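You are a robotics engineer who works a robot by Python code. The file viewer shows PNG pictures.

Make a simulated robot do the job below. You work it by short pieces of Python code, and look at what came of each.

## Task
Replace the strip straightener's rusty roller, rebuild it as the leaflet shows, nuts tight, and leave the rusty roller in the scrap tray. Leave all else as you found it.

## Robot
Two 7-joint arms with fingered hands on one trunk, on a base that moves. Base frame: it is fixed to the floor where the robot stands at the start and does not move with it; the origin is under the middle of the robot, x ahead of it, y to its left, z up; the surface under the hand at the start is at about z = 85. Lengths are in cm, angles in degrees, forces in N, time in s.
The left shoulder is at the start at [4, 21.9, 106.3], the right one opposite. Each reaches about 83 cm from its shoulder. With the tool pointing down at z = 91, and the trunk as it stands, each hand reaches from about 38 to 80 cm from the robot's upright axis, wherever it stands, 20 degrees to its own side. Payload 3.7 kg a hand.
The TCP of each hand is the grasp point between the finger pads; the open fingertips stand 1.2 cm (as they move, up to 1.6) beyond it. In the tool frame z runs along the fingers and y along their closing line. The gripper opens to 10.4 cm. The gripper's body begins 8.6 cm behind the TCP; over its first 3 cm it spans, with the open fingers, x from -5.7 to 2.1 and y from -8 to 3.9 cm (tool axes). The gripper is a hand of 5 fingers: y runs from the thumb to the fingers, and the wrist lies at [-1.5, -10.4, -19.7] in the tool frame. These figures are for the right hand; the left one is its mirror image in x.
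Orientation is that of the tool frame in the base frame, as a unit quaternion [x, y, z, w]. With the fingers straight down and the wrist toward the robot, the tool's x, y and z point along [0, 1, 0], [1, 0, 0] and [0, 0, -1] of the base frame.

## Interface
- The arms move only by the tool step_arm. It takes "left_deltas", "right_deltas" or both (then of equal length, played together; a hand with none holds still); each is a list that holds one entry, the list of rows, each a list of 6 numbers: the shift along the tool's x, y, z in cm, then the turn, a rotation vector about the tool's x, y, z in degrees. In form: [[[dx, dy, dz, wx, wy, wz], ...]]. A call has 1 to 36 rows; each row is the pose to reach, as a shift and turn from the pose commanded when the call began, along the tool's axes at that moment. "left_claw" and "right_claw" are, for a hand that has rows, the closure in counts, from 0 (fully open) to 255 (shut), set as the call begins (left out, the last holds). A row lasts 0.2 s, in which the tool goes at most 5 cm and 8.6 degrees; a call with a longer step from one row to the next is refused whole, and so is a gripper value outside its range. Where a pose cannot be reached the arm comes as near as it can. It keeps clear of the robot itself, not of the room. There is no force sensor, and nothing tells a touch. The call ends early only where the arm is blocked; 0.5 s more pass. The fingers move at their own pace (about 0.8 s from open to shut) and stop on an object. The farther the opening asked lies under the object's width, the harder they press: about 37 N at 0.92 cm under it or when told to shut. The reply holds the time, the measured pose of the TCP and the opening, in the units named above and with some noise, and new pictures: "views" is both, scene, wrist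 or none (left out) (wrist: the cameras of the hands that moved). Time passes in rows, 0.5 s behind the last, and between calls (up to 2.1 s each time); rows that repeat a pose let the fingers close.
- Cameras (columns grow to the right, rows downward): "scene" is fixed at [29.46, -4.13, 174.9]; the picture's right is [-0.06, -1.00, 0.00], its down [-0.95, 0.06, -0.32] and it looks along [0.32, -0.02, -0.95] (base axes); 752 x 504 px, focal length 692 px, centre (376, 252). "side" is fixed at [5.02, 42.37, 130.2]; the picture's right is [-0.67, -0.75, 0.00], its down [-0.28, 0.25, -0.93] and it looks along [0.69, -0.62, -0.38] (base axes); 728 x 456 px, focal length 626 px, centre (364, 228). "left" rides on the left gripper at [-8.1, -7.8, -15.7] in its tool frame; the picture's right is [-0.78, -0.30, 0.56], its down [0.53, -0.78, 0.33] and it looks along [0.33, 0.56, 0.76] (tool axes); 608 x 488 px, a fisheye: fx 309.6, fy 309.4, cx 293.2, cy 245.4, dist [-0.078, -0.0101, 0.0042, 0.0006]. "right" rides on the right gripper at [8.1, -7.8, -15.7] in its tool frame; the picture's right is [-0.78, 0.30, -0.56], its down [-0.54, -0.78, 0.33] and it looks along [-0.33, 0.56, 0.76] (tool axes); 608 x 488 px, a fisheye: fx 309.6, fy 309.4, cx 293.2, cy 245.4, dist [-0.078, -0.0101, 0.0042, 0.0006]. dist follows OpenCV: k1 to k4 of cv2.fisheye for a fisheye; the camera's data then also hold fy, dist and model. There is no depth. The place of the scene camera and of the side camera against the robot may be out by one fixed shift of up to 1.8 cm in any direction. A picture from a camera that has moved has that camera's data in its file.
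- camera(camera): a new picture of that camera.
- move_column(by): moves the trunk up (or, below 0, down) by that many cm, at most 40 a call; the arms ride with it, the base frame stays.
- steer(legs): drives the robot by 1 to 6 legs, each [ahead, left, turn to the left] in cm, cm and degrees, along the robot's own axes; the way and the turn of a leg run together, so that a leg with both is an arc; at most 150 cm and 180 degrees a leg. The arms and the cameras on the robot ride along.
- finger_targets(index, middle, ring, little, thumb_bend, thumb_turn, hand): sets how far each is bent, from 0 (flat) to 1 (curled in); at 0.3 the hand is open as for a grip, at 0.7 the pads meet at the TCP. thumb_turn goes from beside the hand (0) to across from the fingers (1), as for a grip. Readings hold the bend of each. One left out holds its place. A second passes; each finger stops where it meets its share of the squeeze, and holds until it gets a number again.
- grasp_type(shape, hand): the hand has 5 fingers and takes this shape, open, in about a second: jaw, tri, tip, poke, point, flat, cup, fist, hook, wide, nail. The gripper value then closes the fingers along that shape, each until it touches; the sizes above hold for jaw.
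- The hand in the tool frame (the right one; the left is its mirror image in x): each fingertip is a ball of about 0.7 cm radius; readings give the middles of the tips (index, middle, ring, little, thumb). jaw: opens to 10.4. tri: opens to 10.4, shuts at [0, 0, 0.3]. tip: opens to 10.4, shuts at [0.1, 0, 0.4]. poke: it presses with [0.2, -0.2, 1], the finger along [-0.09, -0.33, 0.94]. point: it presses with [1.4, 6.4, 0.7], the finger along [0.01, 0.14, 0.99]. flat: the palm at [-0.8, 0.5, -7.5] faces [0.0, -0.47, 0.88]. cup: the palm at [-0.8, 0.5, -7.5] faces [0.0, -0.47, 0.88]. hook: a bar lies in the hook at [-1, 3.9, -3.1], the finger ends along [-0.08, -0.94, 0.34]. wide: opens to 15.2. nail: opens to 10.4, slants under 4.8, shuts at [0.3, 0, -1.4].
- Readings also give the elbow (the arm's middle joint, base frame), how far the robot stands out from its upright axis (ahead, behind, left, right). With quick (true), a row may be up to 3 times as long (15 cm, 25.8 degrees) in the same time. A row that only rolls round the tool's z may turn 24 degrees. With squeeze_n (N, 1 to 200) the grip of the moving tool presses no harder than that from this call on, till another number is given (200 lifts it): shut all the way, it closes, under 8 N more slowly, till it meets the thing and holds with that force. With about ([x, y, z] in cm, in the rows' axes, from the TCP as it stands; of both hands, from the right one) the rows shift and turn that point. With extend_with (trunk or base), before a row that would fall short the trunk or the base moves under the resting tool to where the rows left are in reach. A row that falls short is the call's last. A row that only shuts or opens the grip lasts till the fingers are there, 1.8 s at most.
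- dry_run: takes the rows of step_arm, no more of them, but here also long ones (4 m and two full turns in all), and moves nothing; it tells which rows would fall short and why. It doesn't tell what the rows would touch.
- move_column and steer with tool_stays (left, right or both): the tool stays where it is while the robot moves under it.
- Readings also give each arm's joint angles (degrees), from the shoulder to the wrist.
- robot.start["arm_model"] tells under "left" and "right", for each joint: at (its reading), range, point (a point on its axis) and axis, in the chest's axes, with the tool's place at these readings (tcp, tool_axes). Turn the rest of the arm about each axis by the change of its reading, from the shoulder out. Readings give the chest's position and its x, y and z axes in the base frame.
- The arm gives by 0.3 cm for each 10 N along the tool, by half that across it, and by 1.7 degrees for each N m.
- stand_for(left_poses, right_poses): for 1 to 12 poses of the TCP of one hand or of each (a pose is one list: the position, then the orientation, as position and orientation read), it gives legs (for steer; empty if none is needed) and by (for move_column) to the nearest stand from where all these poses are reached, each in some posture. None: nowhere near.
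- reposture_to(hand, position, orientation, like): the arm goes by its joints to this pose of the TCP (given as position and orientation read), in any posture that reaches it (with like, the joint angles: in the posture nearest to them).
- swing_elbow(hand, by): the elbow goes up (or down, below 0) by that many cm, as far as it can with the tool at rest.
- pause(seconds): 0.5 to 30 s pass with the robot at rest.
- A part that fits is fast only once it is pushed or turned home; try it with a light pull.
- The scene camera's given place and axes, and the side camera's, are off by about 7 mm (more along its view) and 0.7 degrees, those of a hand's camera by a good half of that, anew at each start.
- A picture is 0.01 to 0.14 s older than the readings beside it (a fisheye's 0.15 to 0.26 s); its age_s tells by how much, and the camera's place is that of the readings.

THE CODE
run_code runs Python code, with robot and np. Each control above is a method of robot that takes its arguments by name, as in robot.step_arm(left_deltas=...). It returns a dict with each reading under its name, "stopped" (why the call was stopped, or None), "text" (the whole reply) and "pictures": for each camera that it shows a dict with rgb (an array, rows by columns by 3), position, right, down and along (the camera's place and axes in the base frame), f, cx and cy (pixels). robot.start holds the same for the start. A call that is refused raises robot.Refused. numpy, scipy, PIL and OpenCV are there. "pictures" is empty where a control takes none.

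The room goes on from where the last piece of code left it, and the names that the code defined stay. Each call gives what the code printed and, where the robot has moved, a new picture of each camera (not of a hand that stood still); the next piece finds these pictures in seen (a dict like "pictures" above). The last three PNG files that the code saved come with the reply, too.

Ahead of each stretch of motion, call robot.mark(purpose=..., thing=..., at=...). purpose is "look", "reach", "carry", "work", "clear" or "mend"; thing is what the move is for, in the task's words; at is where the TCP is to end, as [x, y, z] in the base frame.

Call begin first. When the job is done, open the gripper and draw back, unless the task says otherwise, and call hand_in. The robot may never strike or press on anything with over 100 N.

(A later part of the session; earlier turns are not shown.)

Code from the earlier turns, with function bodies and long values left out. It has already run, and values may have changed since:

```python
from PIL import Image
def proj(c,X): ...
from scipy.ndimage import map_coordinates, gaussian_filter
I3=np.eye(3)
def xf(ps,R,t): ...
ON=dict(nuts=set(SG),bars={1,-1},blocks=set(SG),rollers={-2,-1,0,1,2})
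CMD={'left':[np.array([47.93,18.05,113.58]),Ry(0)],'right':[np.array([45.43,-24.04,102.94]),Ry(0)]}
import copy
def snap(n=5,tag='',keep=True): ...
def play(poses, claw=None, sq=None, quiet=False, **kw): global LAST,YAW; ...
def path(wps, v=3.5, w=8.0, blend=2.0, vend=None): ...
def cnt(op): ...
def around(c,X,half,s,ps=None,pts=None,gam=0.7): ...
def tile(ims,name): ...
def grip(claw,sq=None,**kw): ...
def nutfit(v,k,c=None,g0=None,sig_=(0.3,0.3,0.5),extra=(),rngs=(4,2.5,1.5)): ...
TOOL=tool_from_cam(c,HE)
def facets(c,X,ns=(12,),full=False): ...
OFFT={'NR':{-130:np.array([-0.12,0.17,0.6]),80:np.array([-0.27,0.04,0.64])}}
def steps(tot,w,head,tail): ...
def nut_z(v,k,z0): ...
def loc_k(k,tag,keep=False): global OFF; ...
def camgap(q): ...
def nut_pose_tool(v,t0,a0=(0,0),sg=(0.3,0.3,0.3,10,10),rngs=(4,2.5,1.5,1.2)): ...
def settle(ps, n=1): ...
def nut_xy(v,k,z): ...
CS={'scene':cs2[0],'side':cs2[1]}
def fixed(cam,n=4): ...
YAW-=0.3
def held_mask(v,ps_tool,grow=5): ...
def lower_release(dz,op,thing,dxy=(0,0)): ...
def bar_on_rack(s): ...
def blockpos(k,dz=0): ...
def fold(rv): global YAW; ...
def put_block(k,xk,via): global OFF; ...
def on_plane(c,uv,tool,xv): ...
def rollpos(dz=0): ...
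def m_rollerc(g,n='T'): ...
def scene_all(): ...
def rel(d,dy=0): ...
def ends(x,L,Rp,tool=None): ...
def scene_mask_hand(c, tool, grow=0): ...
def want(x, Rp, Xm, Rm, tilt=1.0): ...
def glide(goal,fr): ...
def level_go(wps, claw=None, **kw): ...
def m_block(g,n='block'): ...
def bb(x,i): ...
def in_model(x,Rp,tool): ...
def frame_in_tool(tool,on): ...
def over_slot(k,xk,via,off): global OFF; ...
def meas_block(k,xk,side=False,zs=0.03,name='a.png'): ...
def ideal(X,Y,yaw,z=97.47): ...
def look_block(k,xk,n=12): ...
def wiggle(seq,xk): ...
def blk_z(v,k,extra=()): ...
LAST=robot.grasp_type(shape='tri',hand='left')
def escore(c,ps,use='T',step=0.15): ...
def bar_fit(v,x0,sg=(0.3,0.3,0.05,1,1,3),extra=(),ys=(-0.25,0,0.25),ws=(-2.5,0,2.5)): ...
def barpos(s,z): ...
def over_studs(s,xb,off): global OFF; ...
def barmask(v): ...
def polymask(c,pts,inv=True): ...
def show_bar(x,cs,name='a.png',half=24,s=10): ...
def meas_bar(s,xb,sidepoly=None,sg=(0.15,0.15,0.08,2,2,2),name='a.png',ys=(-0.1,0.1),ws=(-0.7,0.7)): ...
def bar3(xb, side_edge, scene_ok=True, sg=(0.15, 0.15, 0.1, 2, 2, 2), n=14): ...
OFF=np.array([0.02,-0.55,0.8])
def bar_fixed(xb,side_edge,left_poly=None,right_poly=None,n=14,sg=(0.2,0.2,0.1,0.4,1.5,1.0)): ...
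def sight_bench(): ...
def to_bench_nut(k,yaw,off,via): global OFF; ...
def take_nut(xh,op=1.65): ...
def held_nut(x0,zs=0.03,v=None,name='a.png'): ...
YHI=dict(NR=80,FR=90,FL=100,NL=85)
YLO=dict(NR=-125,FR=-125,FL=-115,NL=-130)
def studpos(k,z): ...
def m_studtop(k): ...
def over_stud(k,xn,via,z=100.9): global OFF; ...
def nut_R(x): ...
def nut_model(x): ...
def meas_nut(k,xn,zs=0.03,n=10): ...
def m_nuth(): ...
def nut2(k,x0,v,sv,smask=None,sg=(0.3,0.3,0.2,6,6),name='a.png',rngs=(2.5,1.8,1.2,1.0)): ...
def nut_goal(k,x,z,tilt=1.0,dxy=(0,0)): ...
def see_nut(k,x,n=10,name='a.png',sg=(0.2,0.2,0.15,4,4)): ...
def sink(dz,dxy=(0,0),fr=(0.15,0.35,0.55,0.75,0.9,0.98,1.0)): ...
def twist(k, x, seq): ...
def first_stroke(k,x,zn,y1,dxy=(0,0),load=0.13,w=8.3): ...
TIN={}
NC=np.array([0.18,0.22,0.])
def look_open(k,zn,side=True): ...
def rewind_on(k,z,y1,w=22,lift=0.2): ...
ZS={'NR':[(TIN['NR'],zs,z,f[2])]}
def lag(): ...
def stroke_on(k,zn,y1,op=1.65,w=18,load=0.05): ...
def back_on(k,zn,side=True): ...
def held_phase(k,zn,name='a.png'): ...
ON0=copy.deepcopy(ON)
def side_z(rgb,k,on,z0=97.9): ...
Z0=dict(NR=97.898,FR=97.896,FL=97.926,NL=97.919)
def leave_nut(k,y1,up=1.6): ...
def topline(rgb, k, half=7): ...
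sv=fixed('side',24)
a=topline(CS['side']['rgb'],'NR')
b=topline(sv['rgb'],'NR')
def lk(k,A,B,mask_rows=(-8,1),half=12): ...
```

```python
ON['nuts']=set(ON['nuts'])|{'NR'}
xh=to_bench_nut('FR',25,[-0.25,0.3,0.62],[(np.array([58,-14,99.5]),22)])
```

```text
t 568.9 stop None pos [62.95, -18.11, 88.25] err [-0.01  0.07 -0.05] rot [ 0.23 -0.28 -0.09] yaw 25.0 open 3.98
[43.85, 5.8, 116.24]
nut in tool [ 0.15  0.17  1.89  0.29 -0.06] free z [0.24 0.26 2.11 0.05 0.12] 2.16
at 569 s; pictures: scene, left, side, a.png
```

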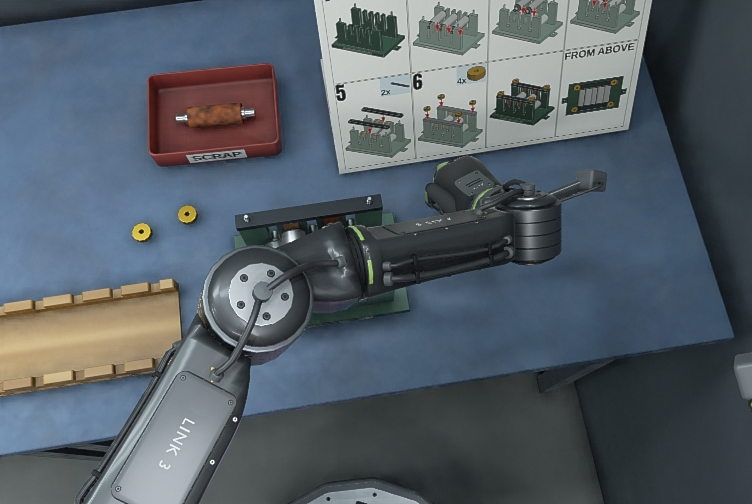

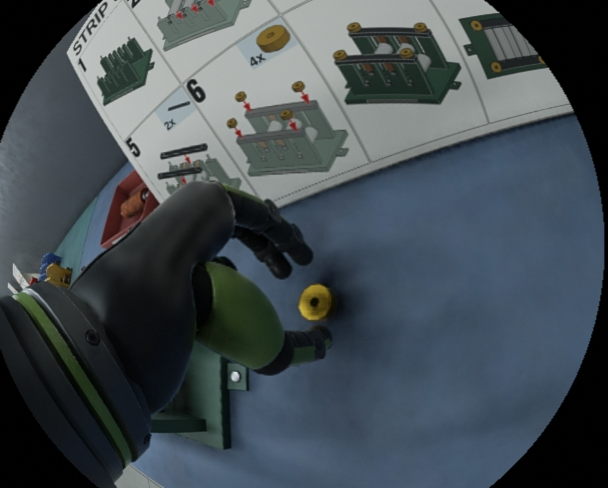

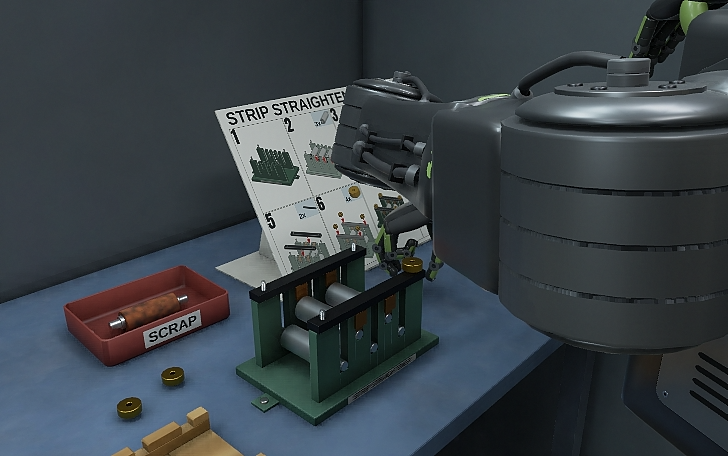

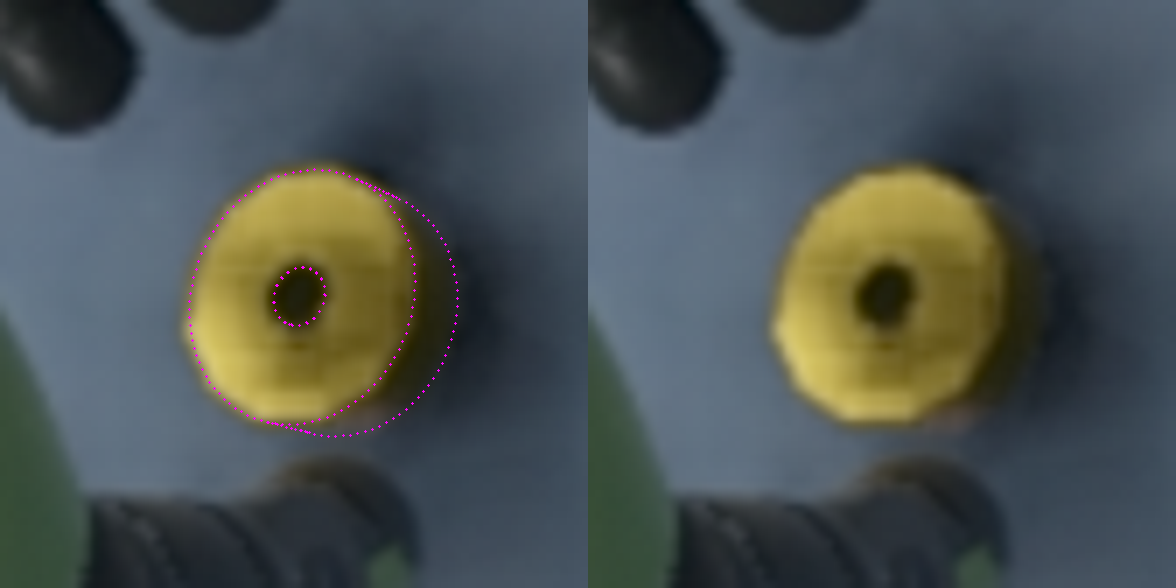

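```python
xn=take_nut(xh);xn=np.array([0.28,0.25,xn[2]-0.13,-1,-2])
over_stud('FR',xn,[(np.array([61.5,-14,100.8]),55)])
xn,v,sv=meas_nut('FR',xn);xn=nut2('FR',xn,v,sv,name='b.png')
```

```text
t 570.3 stop None pos [62.87, -17.97, 86.23] err [-0.05  0.27 -0.08] rot [ 0.23 -0.28 -0.09] yaw 25.0 open 4.1
t 571.6 stop None pos [62.86, -18.0, 86.24] err [-0.06  0.24 -0.07] rot [ 0.23 -0.28 -0.09] yaw 25.0 open 1.77
   tips [[-0.86, 1.6, 0.44], [0.98, 1.68, 0.27], [0.05, -1.47, 0.19]]
held nut [ 0.02  0.37 -0.14  1.66  1.41] sd [0.02 0.02 0.03 1.55 0.97] free z [-0.06  0.29 -0.31  2.21  1.07] 2.15
t 574.9 stop None pos [62.04, -5.24, 100.11] err [-0.03  0.17  0.09] rot [ 0.23 -0.11  0.11] yaw 90.0 open 1.88
[45.29, 9.44, 123.48] [[-0.86, 1.6, 0.44], [0.88, 1.61, 0.33], [2.53, -0.47, -6.54], [3.64, -0.61, -7.0], [-0.03, -1.63, 0.27]]
nut tool [ 61.75  -5.35 100.47] OFF [-0.32  0.06  0.45] rot [ 0.58  0.25 -0.16] -read [-0.29 -0.11  0.36] sd 0.049
held nut [-0.01  0.15 -0.28  3.59 -2.68] sd [0.02 0.02 0.03 1.64 0.9 ] free z [-0.1   0.07 -0.45  5.34 -2.6 ] 1.79
  top [ 4.2000e-01 -8.0000e-02  1.0075e+02] bottom [ 0.47 -0.15 99.41] axis [-0.037  0.057  0.998]
nut [-0.02  0.19 -0.24  2.44 -1.28] sd [0.01 0.01 0.01 0.85 0.54] top [0.44, -0.04, 100.71] bottom [0.46, -0.09, 99.37] axis [-0.015  0.034  0.999]
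at 575 s; pictures: scene, left, side, a.png, b.png
```

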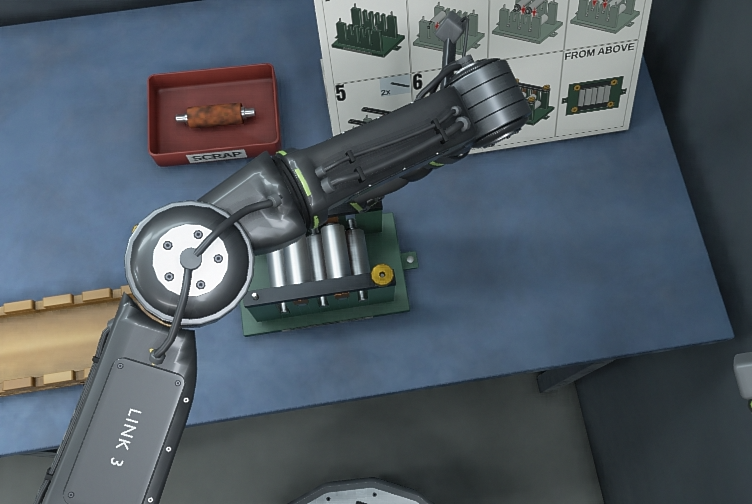

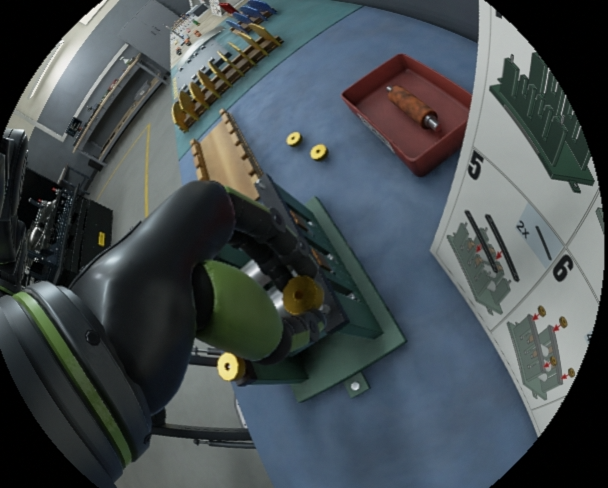

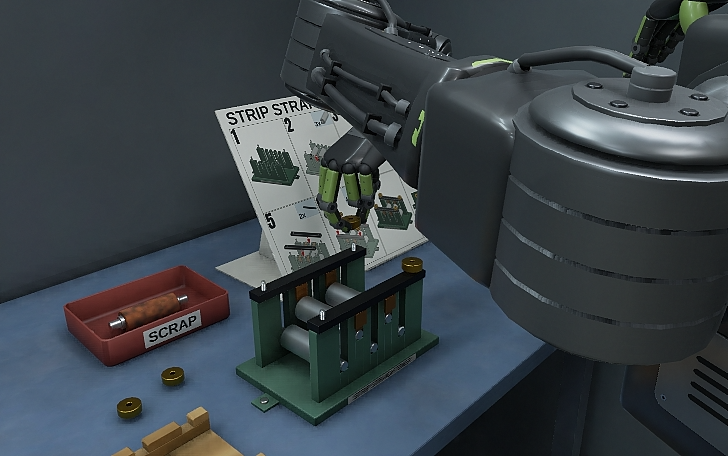

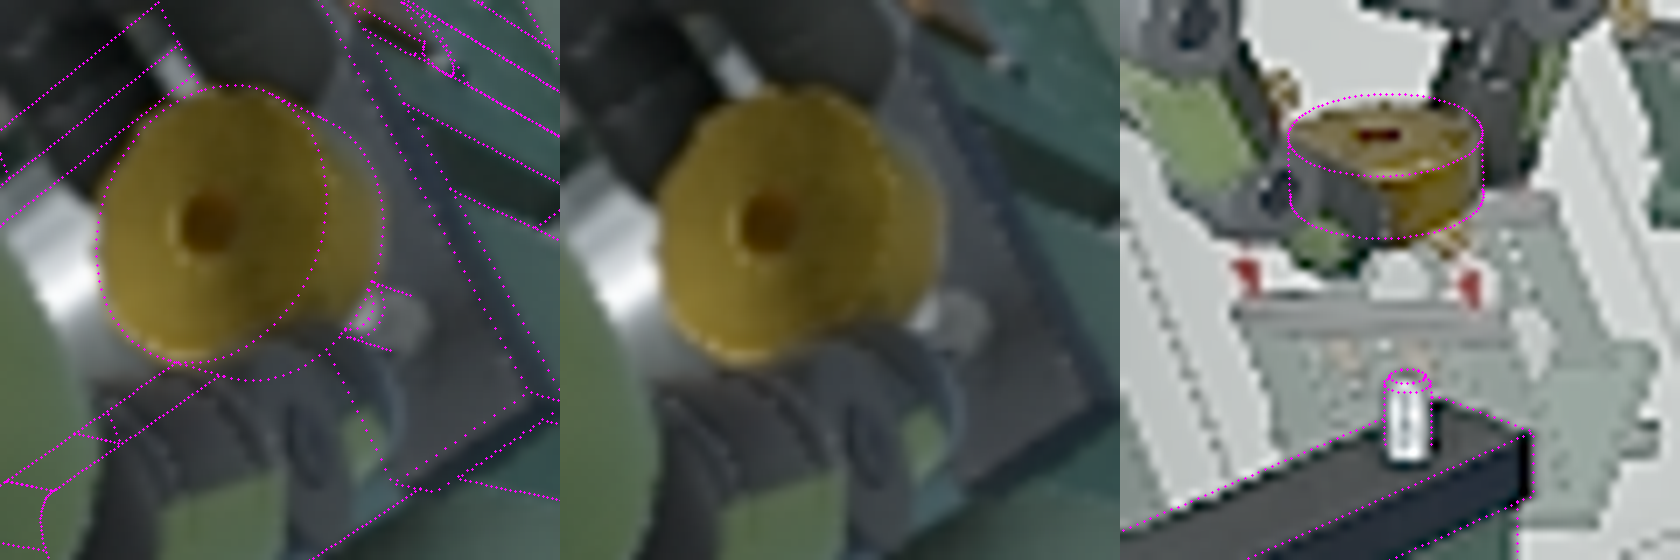

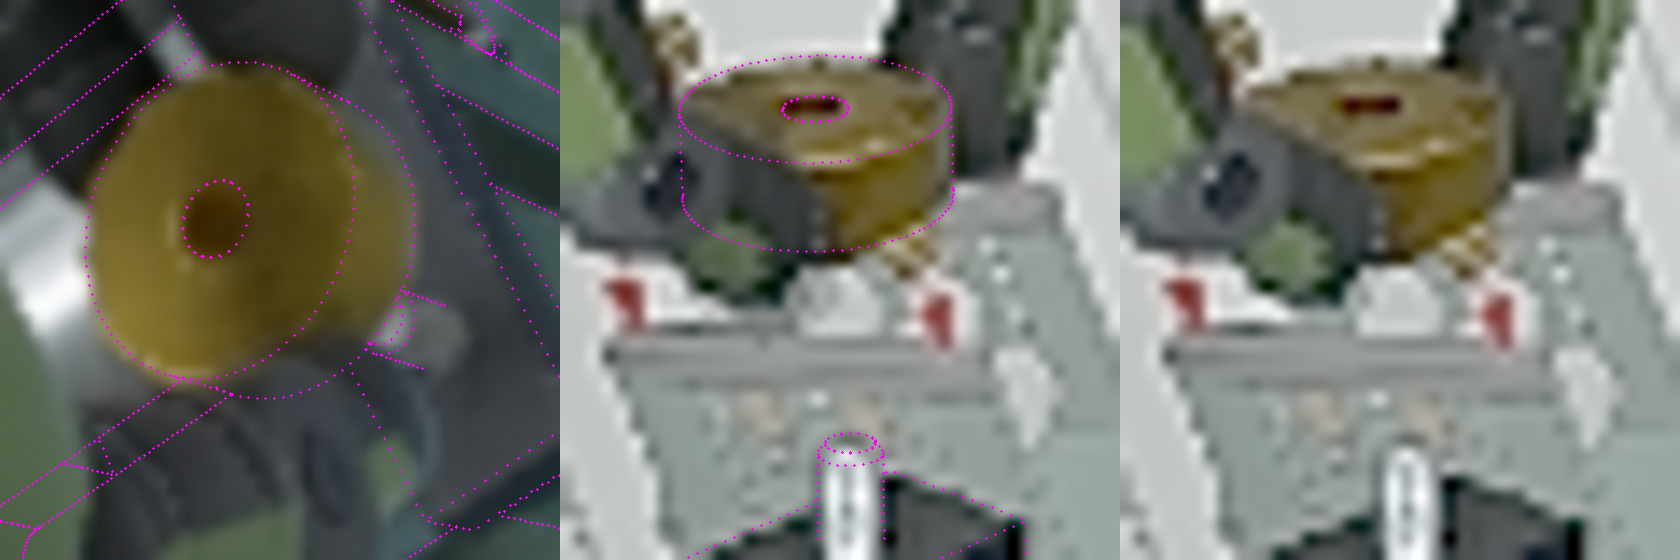

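```python
goal=nut_goal('FR',xn,99.03,0.0);print(goal[0]-CMD['left'][0])
r=play(glide(goal,(0.3,0.65,0.88,0.98,1.0)))
xn,v,sv=see_nut('FR',xn,n=14)
```

```text
[-0.46177771  0.04253318 -1.68378843]
t 576.4 stop None pos [61.43, -5.19, 98.3] err [-0.18  0.17 -0.04] rot [ 0.23 -0.11  0.  ] yaw 90.0 open 1.91
nut tool [61.28 -5.21 98.69] OFF [-0.33  0.15  0.35] rot [ 0.47  0.16 -0.21] -read [-0.15 -0.02  0.39] sd 0.053
nut [-0.04  0.11 -0.29  0.21 -0.85] sd [0.01 0.01 0.01 0.8  0.52] top [-0.01, 0.07, 98.98] bottom [0.01, 0.07, 97.63] axis [-0.013 -0.003  1.   ]
at 576 s; pictures: scene, left, side, a.png
```

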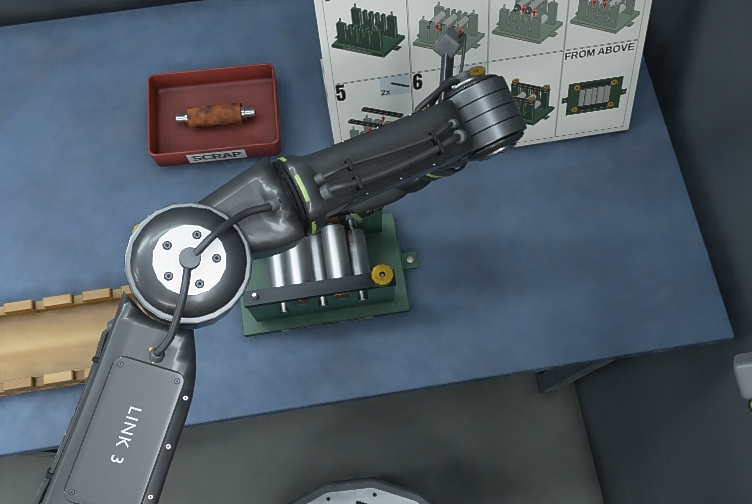

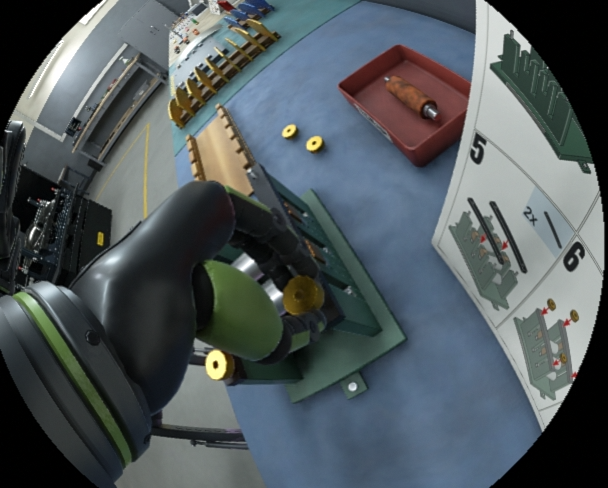

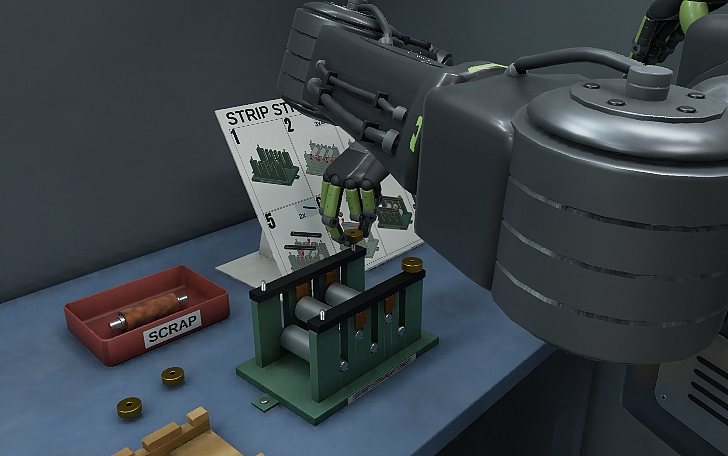

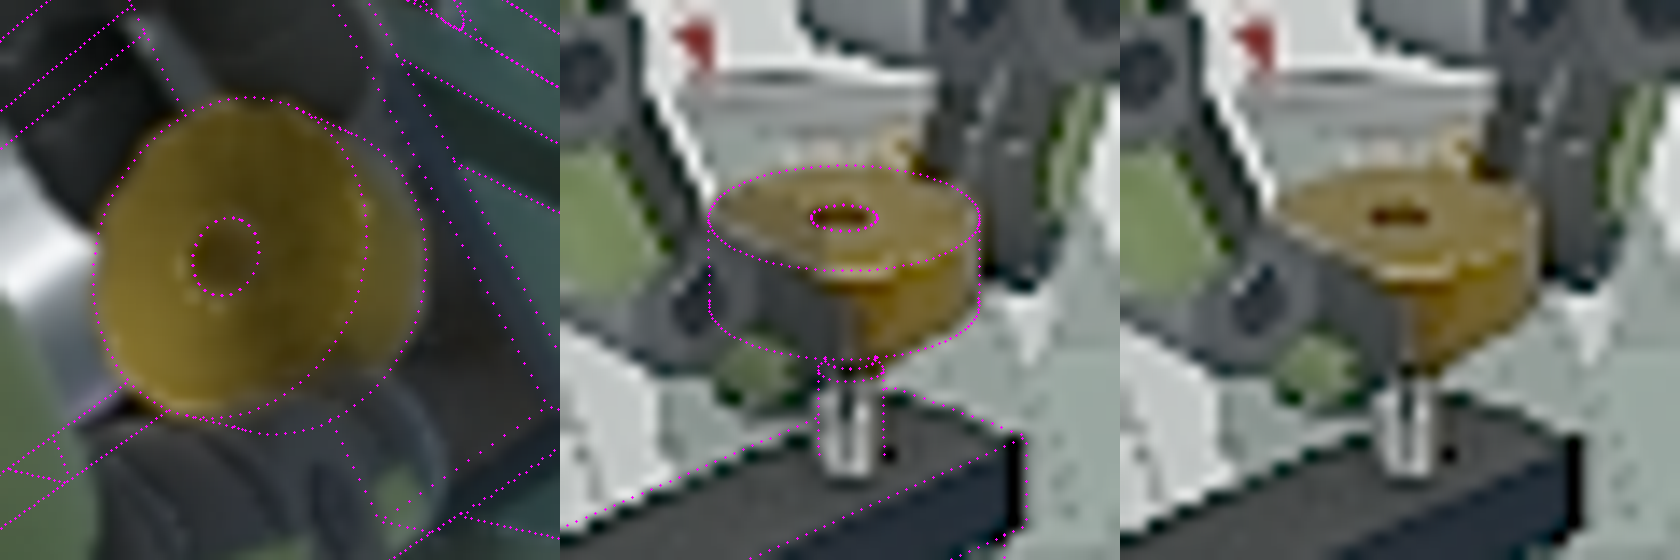

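```python
def start_nut(k,x,dxy):
    robot.mark(purpose='work',thing='nut',at=[float(a) for a in CMD['left'][0]-[0,0,0.6]])
    z=(TOOL[0]+TOOL[1]@x[:3])[2];d=z-98.89;a,b=dxy
    seq=[(a*0.7,b*0.7,-d*0.5,0),(a,b,-d,-1),(a,b,-d-0.1,-4),(a,b,-d-0.19,-9),(a,b,-d-0.26,-15),(a,b,-d-0.3,-19),(a,b,-d-0.3,-20),(a,b,-d-0.3,-20.05)]
    play(twist(k,x,seq));return see_nut(k,x,n=12)
xn,v,sv=start_nut('FR',xn,(0.0,-0.02))
```

```text
t 578.5 stop None pos [61.57, -5.28, 98.01] err [-0.01  0.08  0.06] rot [0.25 0.07 0.13] yaw 69.9 open 2.0
nut tool [61.3  -5.24 98.5 ] OFF [-0.28  0.12  0.55] rot [ 0.63 -0.22 -0.21] -read [-0.27  0.04  0.49] sd 0.066
nut [ 0.03  0.15 -0.11 -0.58  0.64] sd [0.   0.01 0.01 0.63 0.4 ] top [-0.01, 0.07, 98.62] bottom [-0.01, 0.11, 97.27] axis [ 0.001 -0.025  1.   ]
at 578 s; pictures: scene, left, side, a.png
```

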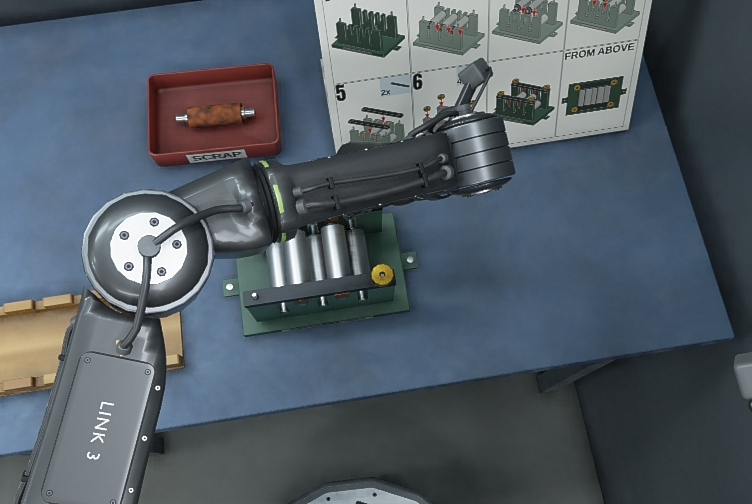

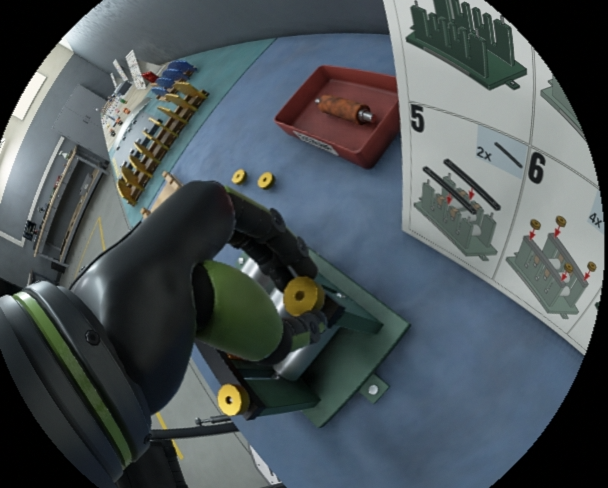

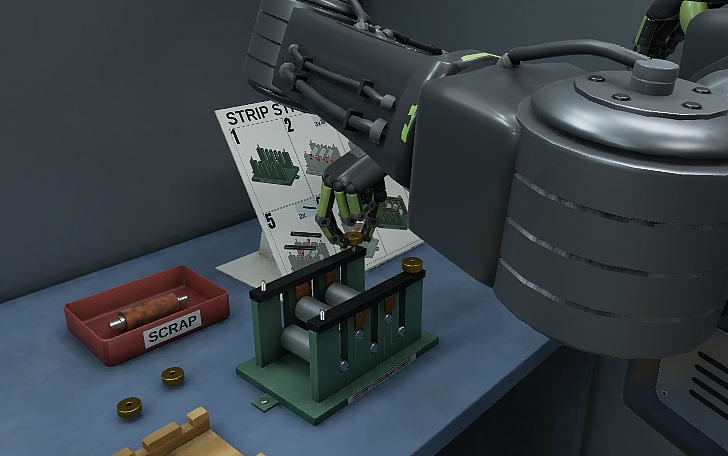

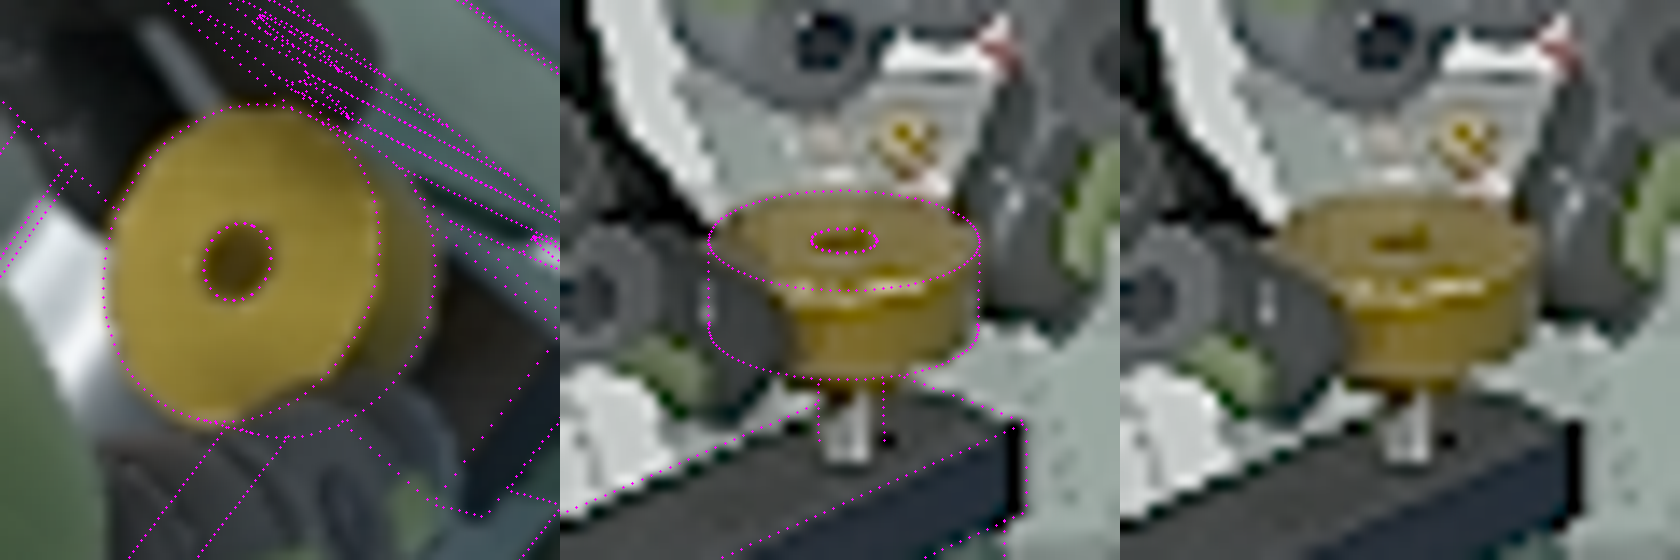

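```python
OFFT['FR']={-125:np.array([-0.2,0.2,0.6]),90:np.array([-0.32,0.04,0.5])}
k='FR';TIN[k]=first_stroke(k,xn,98.62,YLO[k],(-0.08,-0.08),w=14)
v=loc_k(k,'end');e=nut_xy(v,k,98.3);print('nut in tool',((e-TOOL[0])@TOOL[1]).round(2),'e',(e-studpos(k,98.3)).round(2),camgap(LAST['left_joint angles']))
OFFT[k][YLO[k]]=0.5*OFFT[k][YLO[k]]+0.5*(OFF-np.r_[(e-studpos(k,98.3))[:2],0.1])
r=play(rewind_on(k,98.25,YHI[k]),cnt(4.0))
z,zs,f=look_open(k,98.3);ZS[k]=[(TIN[k],zs,z,f[2])]
```

```text
t 582.4 stop None pos [61.57, -5.08, 97.77] err [-0.02  0.05  0.27] rot [-0.32 -0.26  0.2 ] yaw -125.0 open 1.93
end tool [61.48 -4.94 98.13] OFF [-0.11  0.19  0.63] rot [-0.28  0.04  0.28] -read [-0.09  0.14  0.36] sd 0.025
nut in tool [ 0.01  0.17 -0.17] e [ 0.05  0.08 -0.  ] 6.1
t 586.7 stop None pos [61.75, -5.28, 97.74] err [-0.09  0.15 -0.01] rot [0.   0.   0.11] yaw 90.0 open 4.15
open tool [61.49 -5.24 98.18] OFF [-0.35  0.18  0.43] rot [0.3  0.17 0.02] -read [-0.26  0.04  0.44] sd 0.058
  open: z hand 98.173 side 98.252 e [ 0.04 -0.06] facet (12, 0.0172, 9.3) elbow [45.1, 9.3, 123.02]
at 587 s; pictures: scene, left, side, a.png
```

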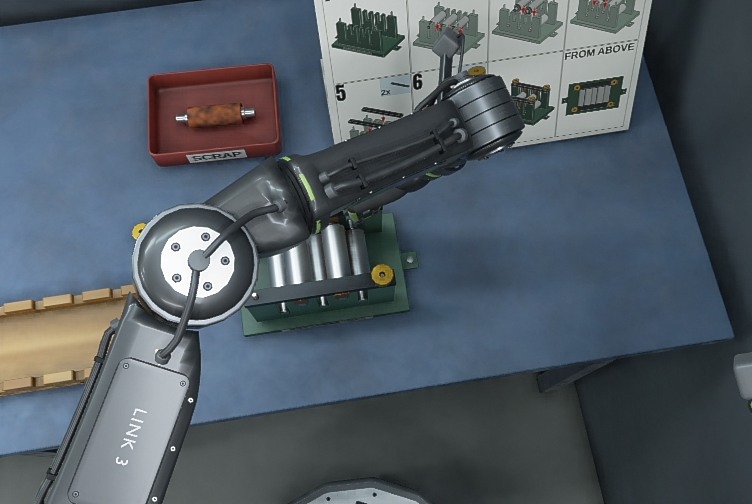

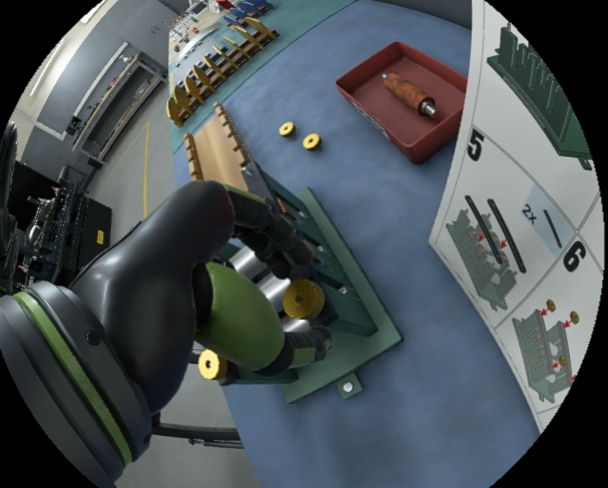

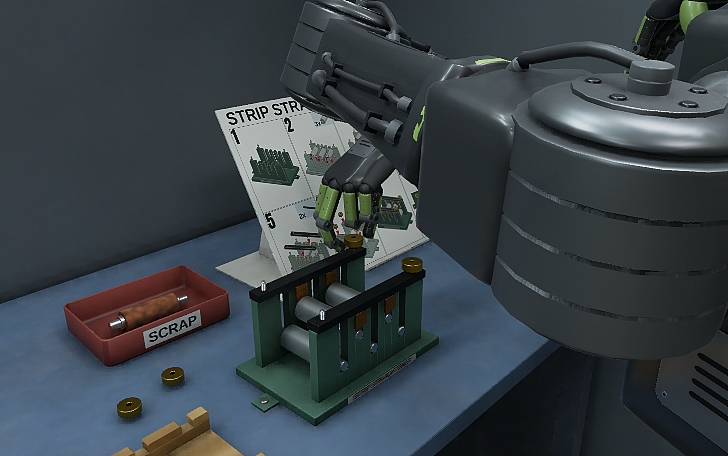

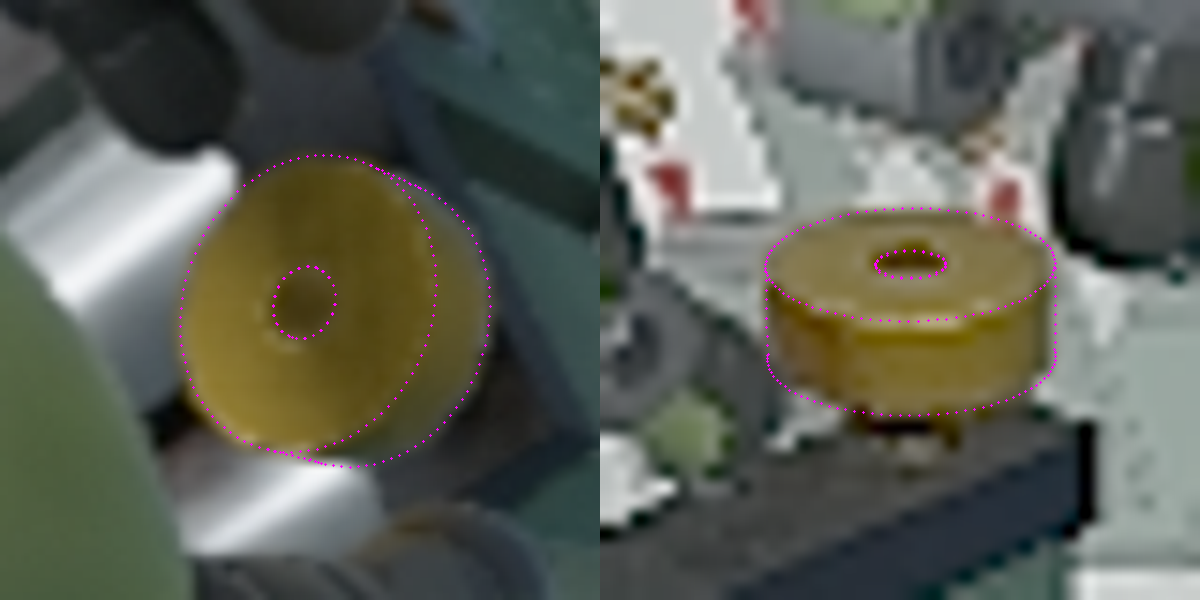

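```python
zn=98.25
for i in range(5):
    zn=stroke_on(k,zn,YLO[k],load=0.06 if i==0 else 0.02);z,zs=back_on(k,zn);print('  expected',round(zn,3))
    if zs>zn+0.045: break
```

```text
turned 410 lag 0.34 err [-0.19  0.21  0.18] open 1.99 [[-0.91, 1.36, 0.27], [0.92, 1.81, 0.42], [0.04, -1.46, 0.18]]
open tool [61.62 -5.4  98.29] OFF [-0.25  0.13  0.6 ] rot [ 0.59  0.25 -0.32] -read [-0.25 -0.06  0.5 ] sd 0.058
  open: z hand 98.069 side 98.191 e [ 0.06 -0.09] facet (12, 0.0129, 4.2) elbow [44.98, 8.89, 122.82]
  facet step error -0.1
  expected 98.19
 turned 625 lag 0.09 err [-0.26  0.32  0.25] open 2.01 [[-0.9, 1.35, 0.29], [0.87, 1.82, 0.53], [-0.03, -1.47, 0.2]]
open tool [61.56 -5.49 98.05] OFF [-0.3   0.08  0.48] rot [ 0.9   0.13 -0.25] -read [-0.32 -0.19  0.33] sd 0.058
  open: z hand 97.987 side 98.129 e [ 0.07 -0.13] facet (12, 0.0022, 2.1) elbow [45.05, 8.85, 122.61]
  facet step error 2.9
  expected 98.131
 turned 840 lag 0.2 err [-0.17  0.24  0.08] open 1.88 [[-0.83, 1.55, 0.41], [0.76, 1.91, 0.37], [-0.04, -1.46, 0.15]]
open tool [61.64 -5.39 98.05] OFF [-0.23  0.19  0.52] rot [ 0.47  0.1  -0.64] -read [-0.21 -0.02  0.44] sd 0.061
  open: z hand 98.012 side 98.076 e [ 0.03 -0.06] facet (12, 0.0026, 2.3) elbow [45.5, 8.88, 122.16]
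  facet step error 5.2
  expected 98.071
 turned 1055 lag -0.17 err [-0.26  0.14  0.11] open 2.08 [[-0.94, 1.46, 0.3], [0.85, 1.91, 0.49], [0.04, -1.49, 0.18]]
open tool [61.61 -5.35 97.93] OFF [-0.22  0.25  0.46] rot [ 0.54 -0.05  0.1 ] -read [-0.15 -0.02  0.39] sd 0.061
  open: z hand 97.95 side 98.037 e [ 0.04 -0.07] facet (12, 0.0105, 23.8) elbow [45.07, 9.23, 122.56]
  facet step error -3.5
  expected 98.011
 turned 1270 lag 0.09 err [-0.21  0.34  0.07] open 1.95 [[-0.96, 1.45, 0.29], [0.94, 1.91, 0.25], [0.0, -1.45, 0.19]]
open tool [61.51 -5.48 97.8 ] OFF [-0.29  0.18  0.37] rot [ 0.67 -0.03 -0.34] -read [-0.21  0.04  0.22] sd 0.066
  open: z hand 97.827 side 97.967 e [ 0.06 -0.13] facet (12, 0.0144, 23.1) elbow [45.33, 9.11, 121.93]
  facet step error 4.3
  expected 97.951
at 634 s; pictures: scene, side, a.png
```

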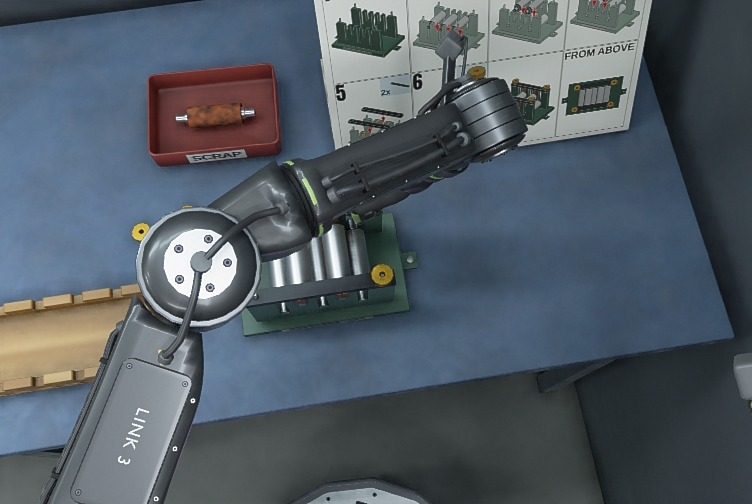

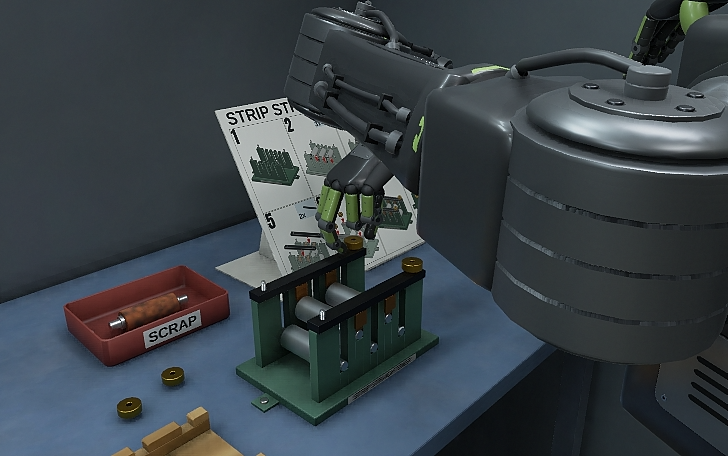

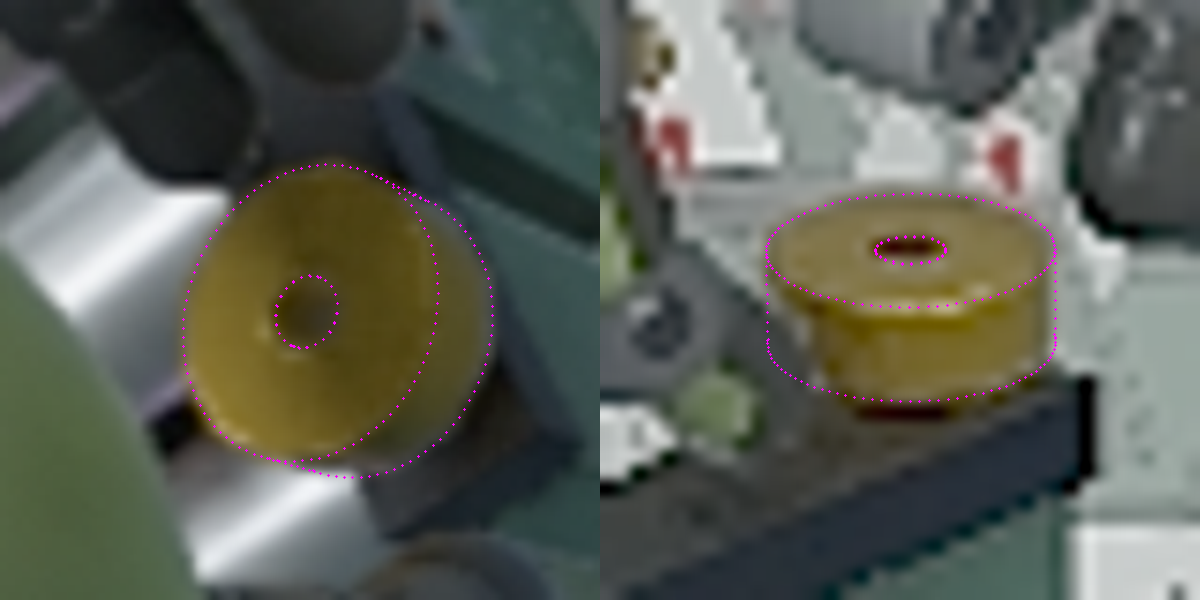

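```python
HV={}
def phase_tool(v,z=0.0,sectors=((-48,32),(152,228))):
    best=None
    for d in((0,0),(0.25,0),(-0.25,0),(-0.5,0.1)):
        x,s,c,ps=nut_pose_tool(v,np.r_[NC[:2]+d,z],sg=(0.4,0.4,0.02,0.5,0.5),rngs=(3,2,1.5,1.2));e=escore(c,ps)
        if best is None or e>best[0]: best=(e,x,c)
    e,x,c=best;X=x[:3];rr=np.arange(1.02,1.42,0.005);A=[];B=[];img=[gaussian_filter(np.asarray(c['rgb'],float)[...,i],0.4) for i in range(3)]
    for j,(a0,a1) in enumerate(sectors):
        a=np.radians(np.arange(a0,a1,1.5));Q=np.stack([X[0]+rr[None]*np.cos(a)[:,None],X[1]+rr[None]*np.sin(a)[:,None],np.full((len(a),len(rr)),X[2])],-1).reshape(-1,3)
        uv=proj(c,Q)-0.5;im=np.stack([map_coordinates(g,[uv[:,1],uv[:,0]],order=3,mode='nearest').reshape(len(a),-1) for g in img],-1)
        g=np.linalg.norm(np.gradient(im,axis=1),axis=-1)**4;rad=(g*rr).sum(1)/g.sum(1);t=a-a.mean()
        M=np.c_[np.cos(12*a),np.sin(12*a),np.ones_like(t),t,t*t];co=np.linalg.lstsq(M,rad,rcond=None)[0];ph=np.degrees(np.arctan2(co[1],co[0]))/12
        B.append((round(float(np.hypot(*co[:2])),3),round(float((v['yaw']-ph)%30),1)))
    return X,B,c
def held2(k):
    v=snap(14,'h',False);v['yaw']=YAW+lag();HV.setdefault(k,[]).append(v);X,B,c=phase_tool(v)
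    print('  held: nut in tool',X[:2].round(2),'world phase by sector',B,'yaw mod 30',round(v['yaw']%30,1));return around(c,X,28,8,gam=0.55)
zn=97.955
r=grip(cnt(1.4));ims=[held2(k)]
for y1 in(15,-55,-125):
    zn=max(97.9,stroke_on(k,zn,y1,op=None,w=15,load=0.0));ims.append(held2(k))
    if abs(phase_tool(HV[k][-1])[0][0]-phase_tool(HV[k][0])[0][0])>0.35: break
tile(ims,'a.png')
```

```text
t 635.0 stop None pos [61.94, -5.35, 97.47] err [0.14 0.31 0.04] rot [ 0.46 -0.34 -0.11] yaw 90.0 open 1.75
   tips [[-0.94, 1.43, 0.44], [0.89, 1.76, 0.43], [-0.13, -1.53, 0.17]]
  held: nut in tool [0.28 0.19] world phase by sector [(0.028, 29.3), (0.023, 23.1)] yaw mod 30 29.9
 turned 1345 lag -0.46 err [0.09 0.   0.03] open 1.74 [[-0.96, 1.44, 0.32], [0.76, 1.84, 0.35], [-0.12, -1.6, 0.21]]
  held: nut in tool [0.19 0.2 ] world phase by sector [(0.021, 11.4), (0.041, 21.9)] yaw mod 30 14.5
 turned 1415 lag -0.45 err [-0.2  -0.01  0.22] open 1.77 [[-0.86, 1.33, 0.45], [0.83, 1.84, 0.35], [0.02, -1.44, 0.2]]
  held: nut in tool [0.26 0.14] world phase by sector [(0.034, 4.3), (0.033, 13.6)] yaw mod 30 4.6
 turned 1485 lag 0.09 err [-0.25  0.14  0.21] open 1.77 [[-0.86, 1.33, 0.45], [0.95, 1.78, 0.48], [0.0, -1.6, 0.17]]
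  held: nut in tool [0.29 0.07] world phase by sector [(0.03, 19.6), (0.019, 28.8)] yaw mod 30 25.1
at 641 s; pictures: scene, left, side, a.png
```

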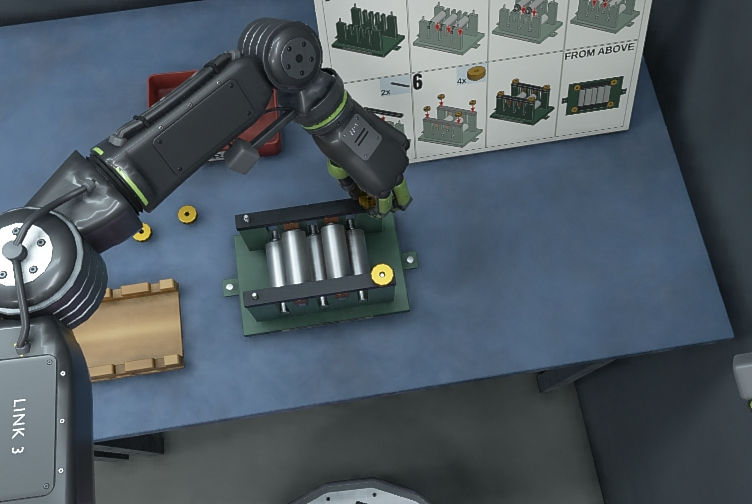

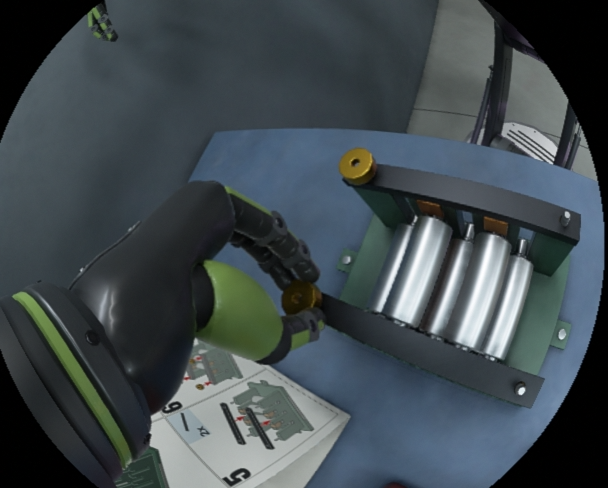

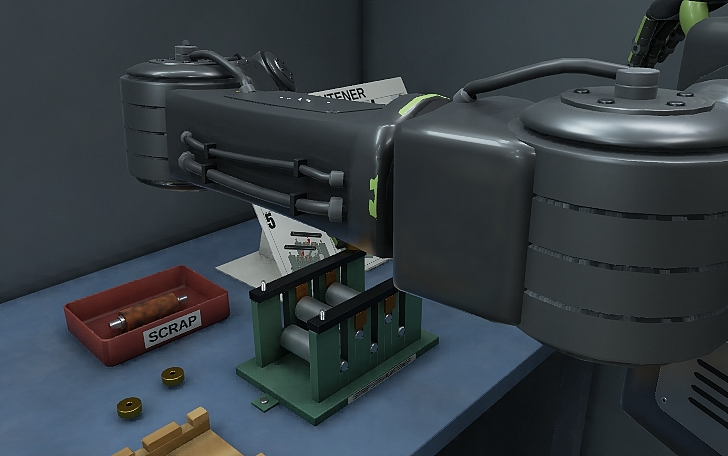

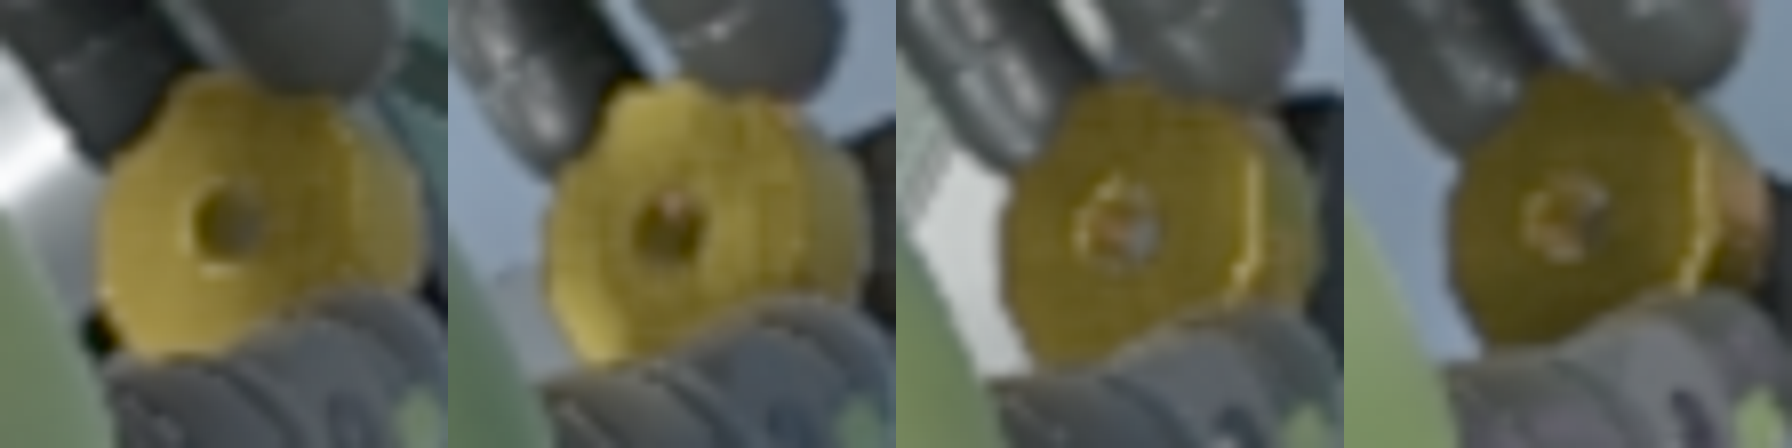

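```python
r=play(rewind_on(k,97.78,20),cnt(4.0))
v=loc_k(k,'open');e=nut_xy(v,k,97.9);sv=fixed('side',12);on=copy.deepcopy(ON);on['nuts']|={k}
print('side',side_z(sv['rgb'],k,on),facets(v['fit'],e),'nut in tool',((e-TOOL[0])@TOOL[1]).round(2))
tile([around(v['fit'],e,40,7.5,xf(m_nuth(),I3,e)),around(sv,studpos(k,97.5),20,15,gam=0.5),around(CS['side'],studpos(k,97.5),20,15,gam=0.5)],'b.png')
r=grip(cnt(1.35));ims=[held2(k)]
for y1 in(-25,-70):
    stroke_on(k,97.81,y1,op=None,w=15,load=0.0);ims.append(held2(k))
    if abs(phase_tool(HV[k][-1])[0][0]-phase_tool(HV[k][-len(ims)])[0][0])>0.35: break
tile(ims,'a.png')
```

```text
t 644.8 stop None pos [61.36, -5.46, 97.31] err [-0.11  0.2   0.  ] rot [ 0.19 -0.13  0.2 ] yaw 20.0 open 4.12
open tool [61.17 -5.38 97.96] OFF [-0.29  0.28  0.65] rot [ 0.37 -0.04 -0.22] -read [-0.19  0.08  0.65] sd 0.033
side [97.902, 97.902, 97.902] [(12, 0.0209, 27.6)] nut in tool [0.12 0.3  0.06]
t 646.1 stop None pos [61.35, -5.4, 97.4] err [-0.12  0.26  0.09] rot [ 0.15 -0.38  0.2 ] yaw 20.0 open 1.74
   tips [[-0.85, 1.53, 0.3], [0.92, 1.65, 0.43], [-0.11, -1.6, 0.29]]
  held: nut in tool [0.16 0.28] world phase by sector [(0.002, 28.9), (0.066, 24.6)] yaw mod 30 20.2
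 turned 1530 lag 0.09 err [0.   0.34 0.12] open 1.75 [[-0.96, 1.53, 0.34], [1.01, 1.65, 0.5], [-0.1, -1.47, 0.28]]
  held: nut in tool [-0.03  0.25] world phase by sector [(0.014, 18.7), (0.041, 18.4)] yaw mod 30 5.1
 turned 1575 lag 0.39 err [0.35 0.22 0.18] open 1.68 [[-0.91, 1.77, 0.44], [0.91, 1.41, 0.44], [0.46, -1.51, 0.24]]
  held: nut in tool [-0.27  0.25] world phase by sector [(0.02, 17.7), (0.036, 29.7)] yaw mod 30 20.4
at 650 s; pictures: scene, left, side, b.png, a.png
```

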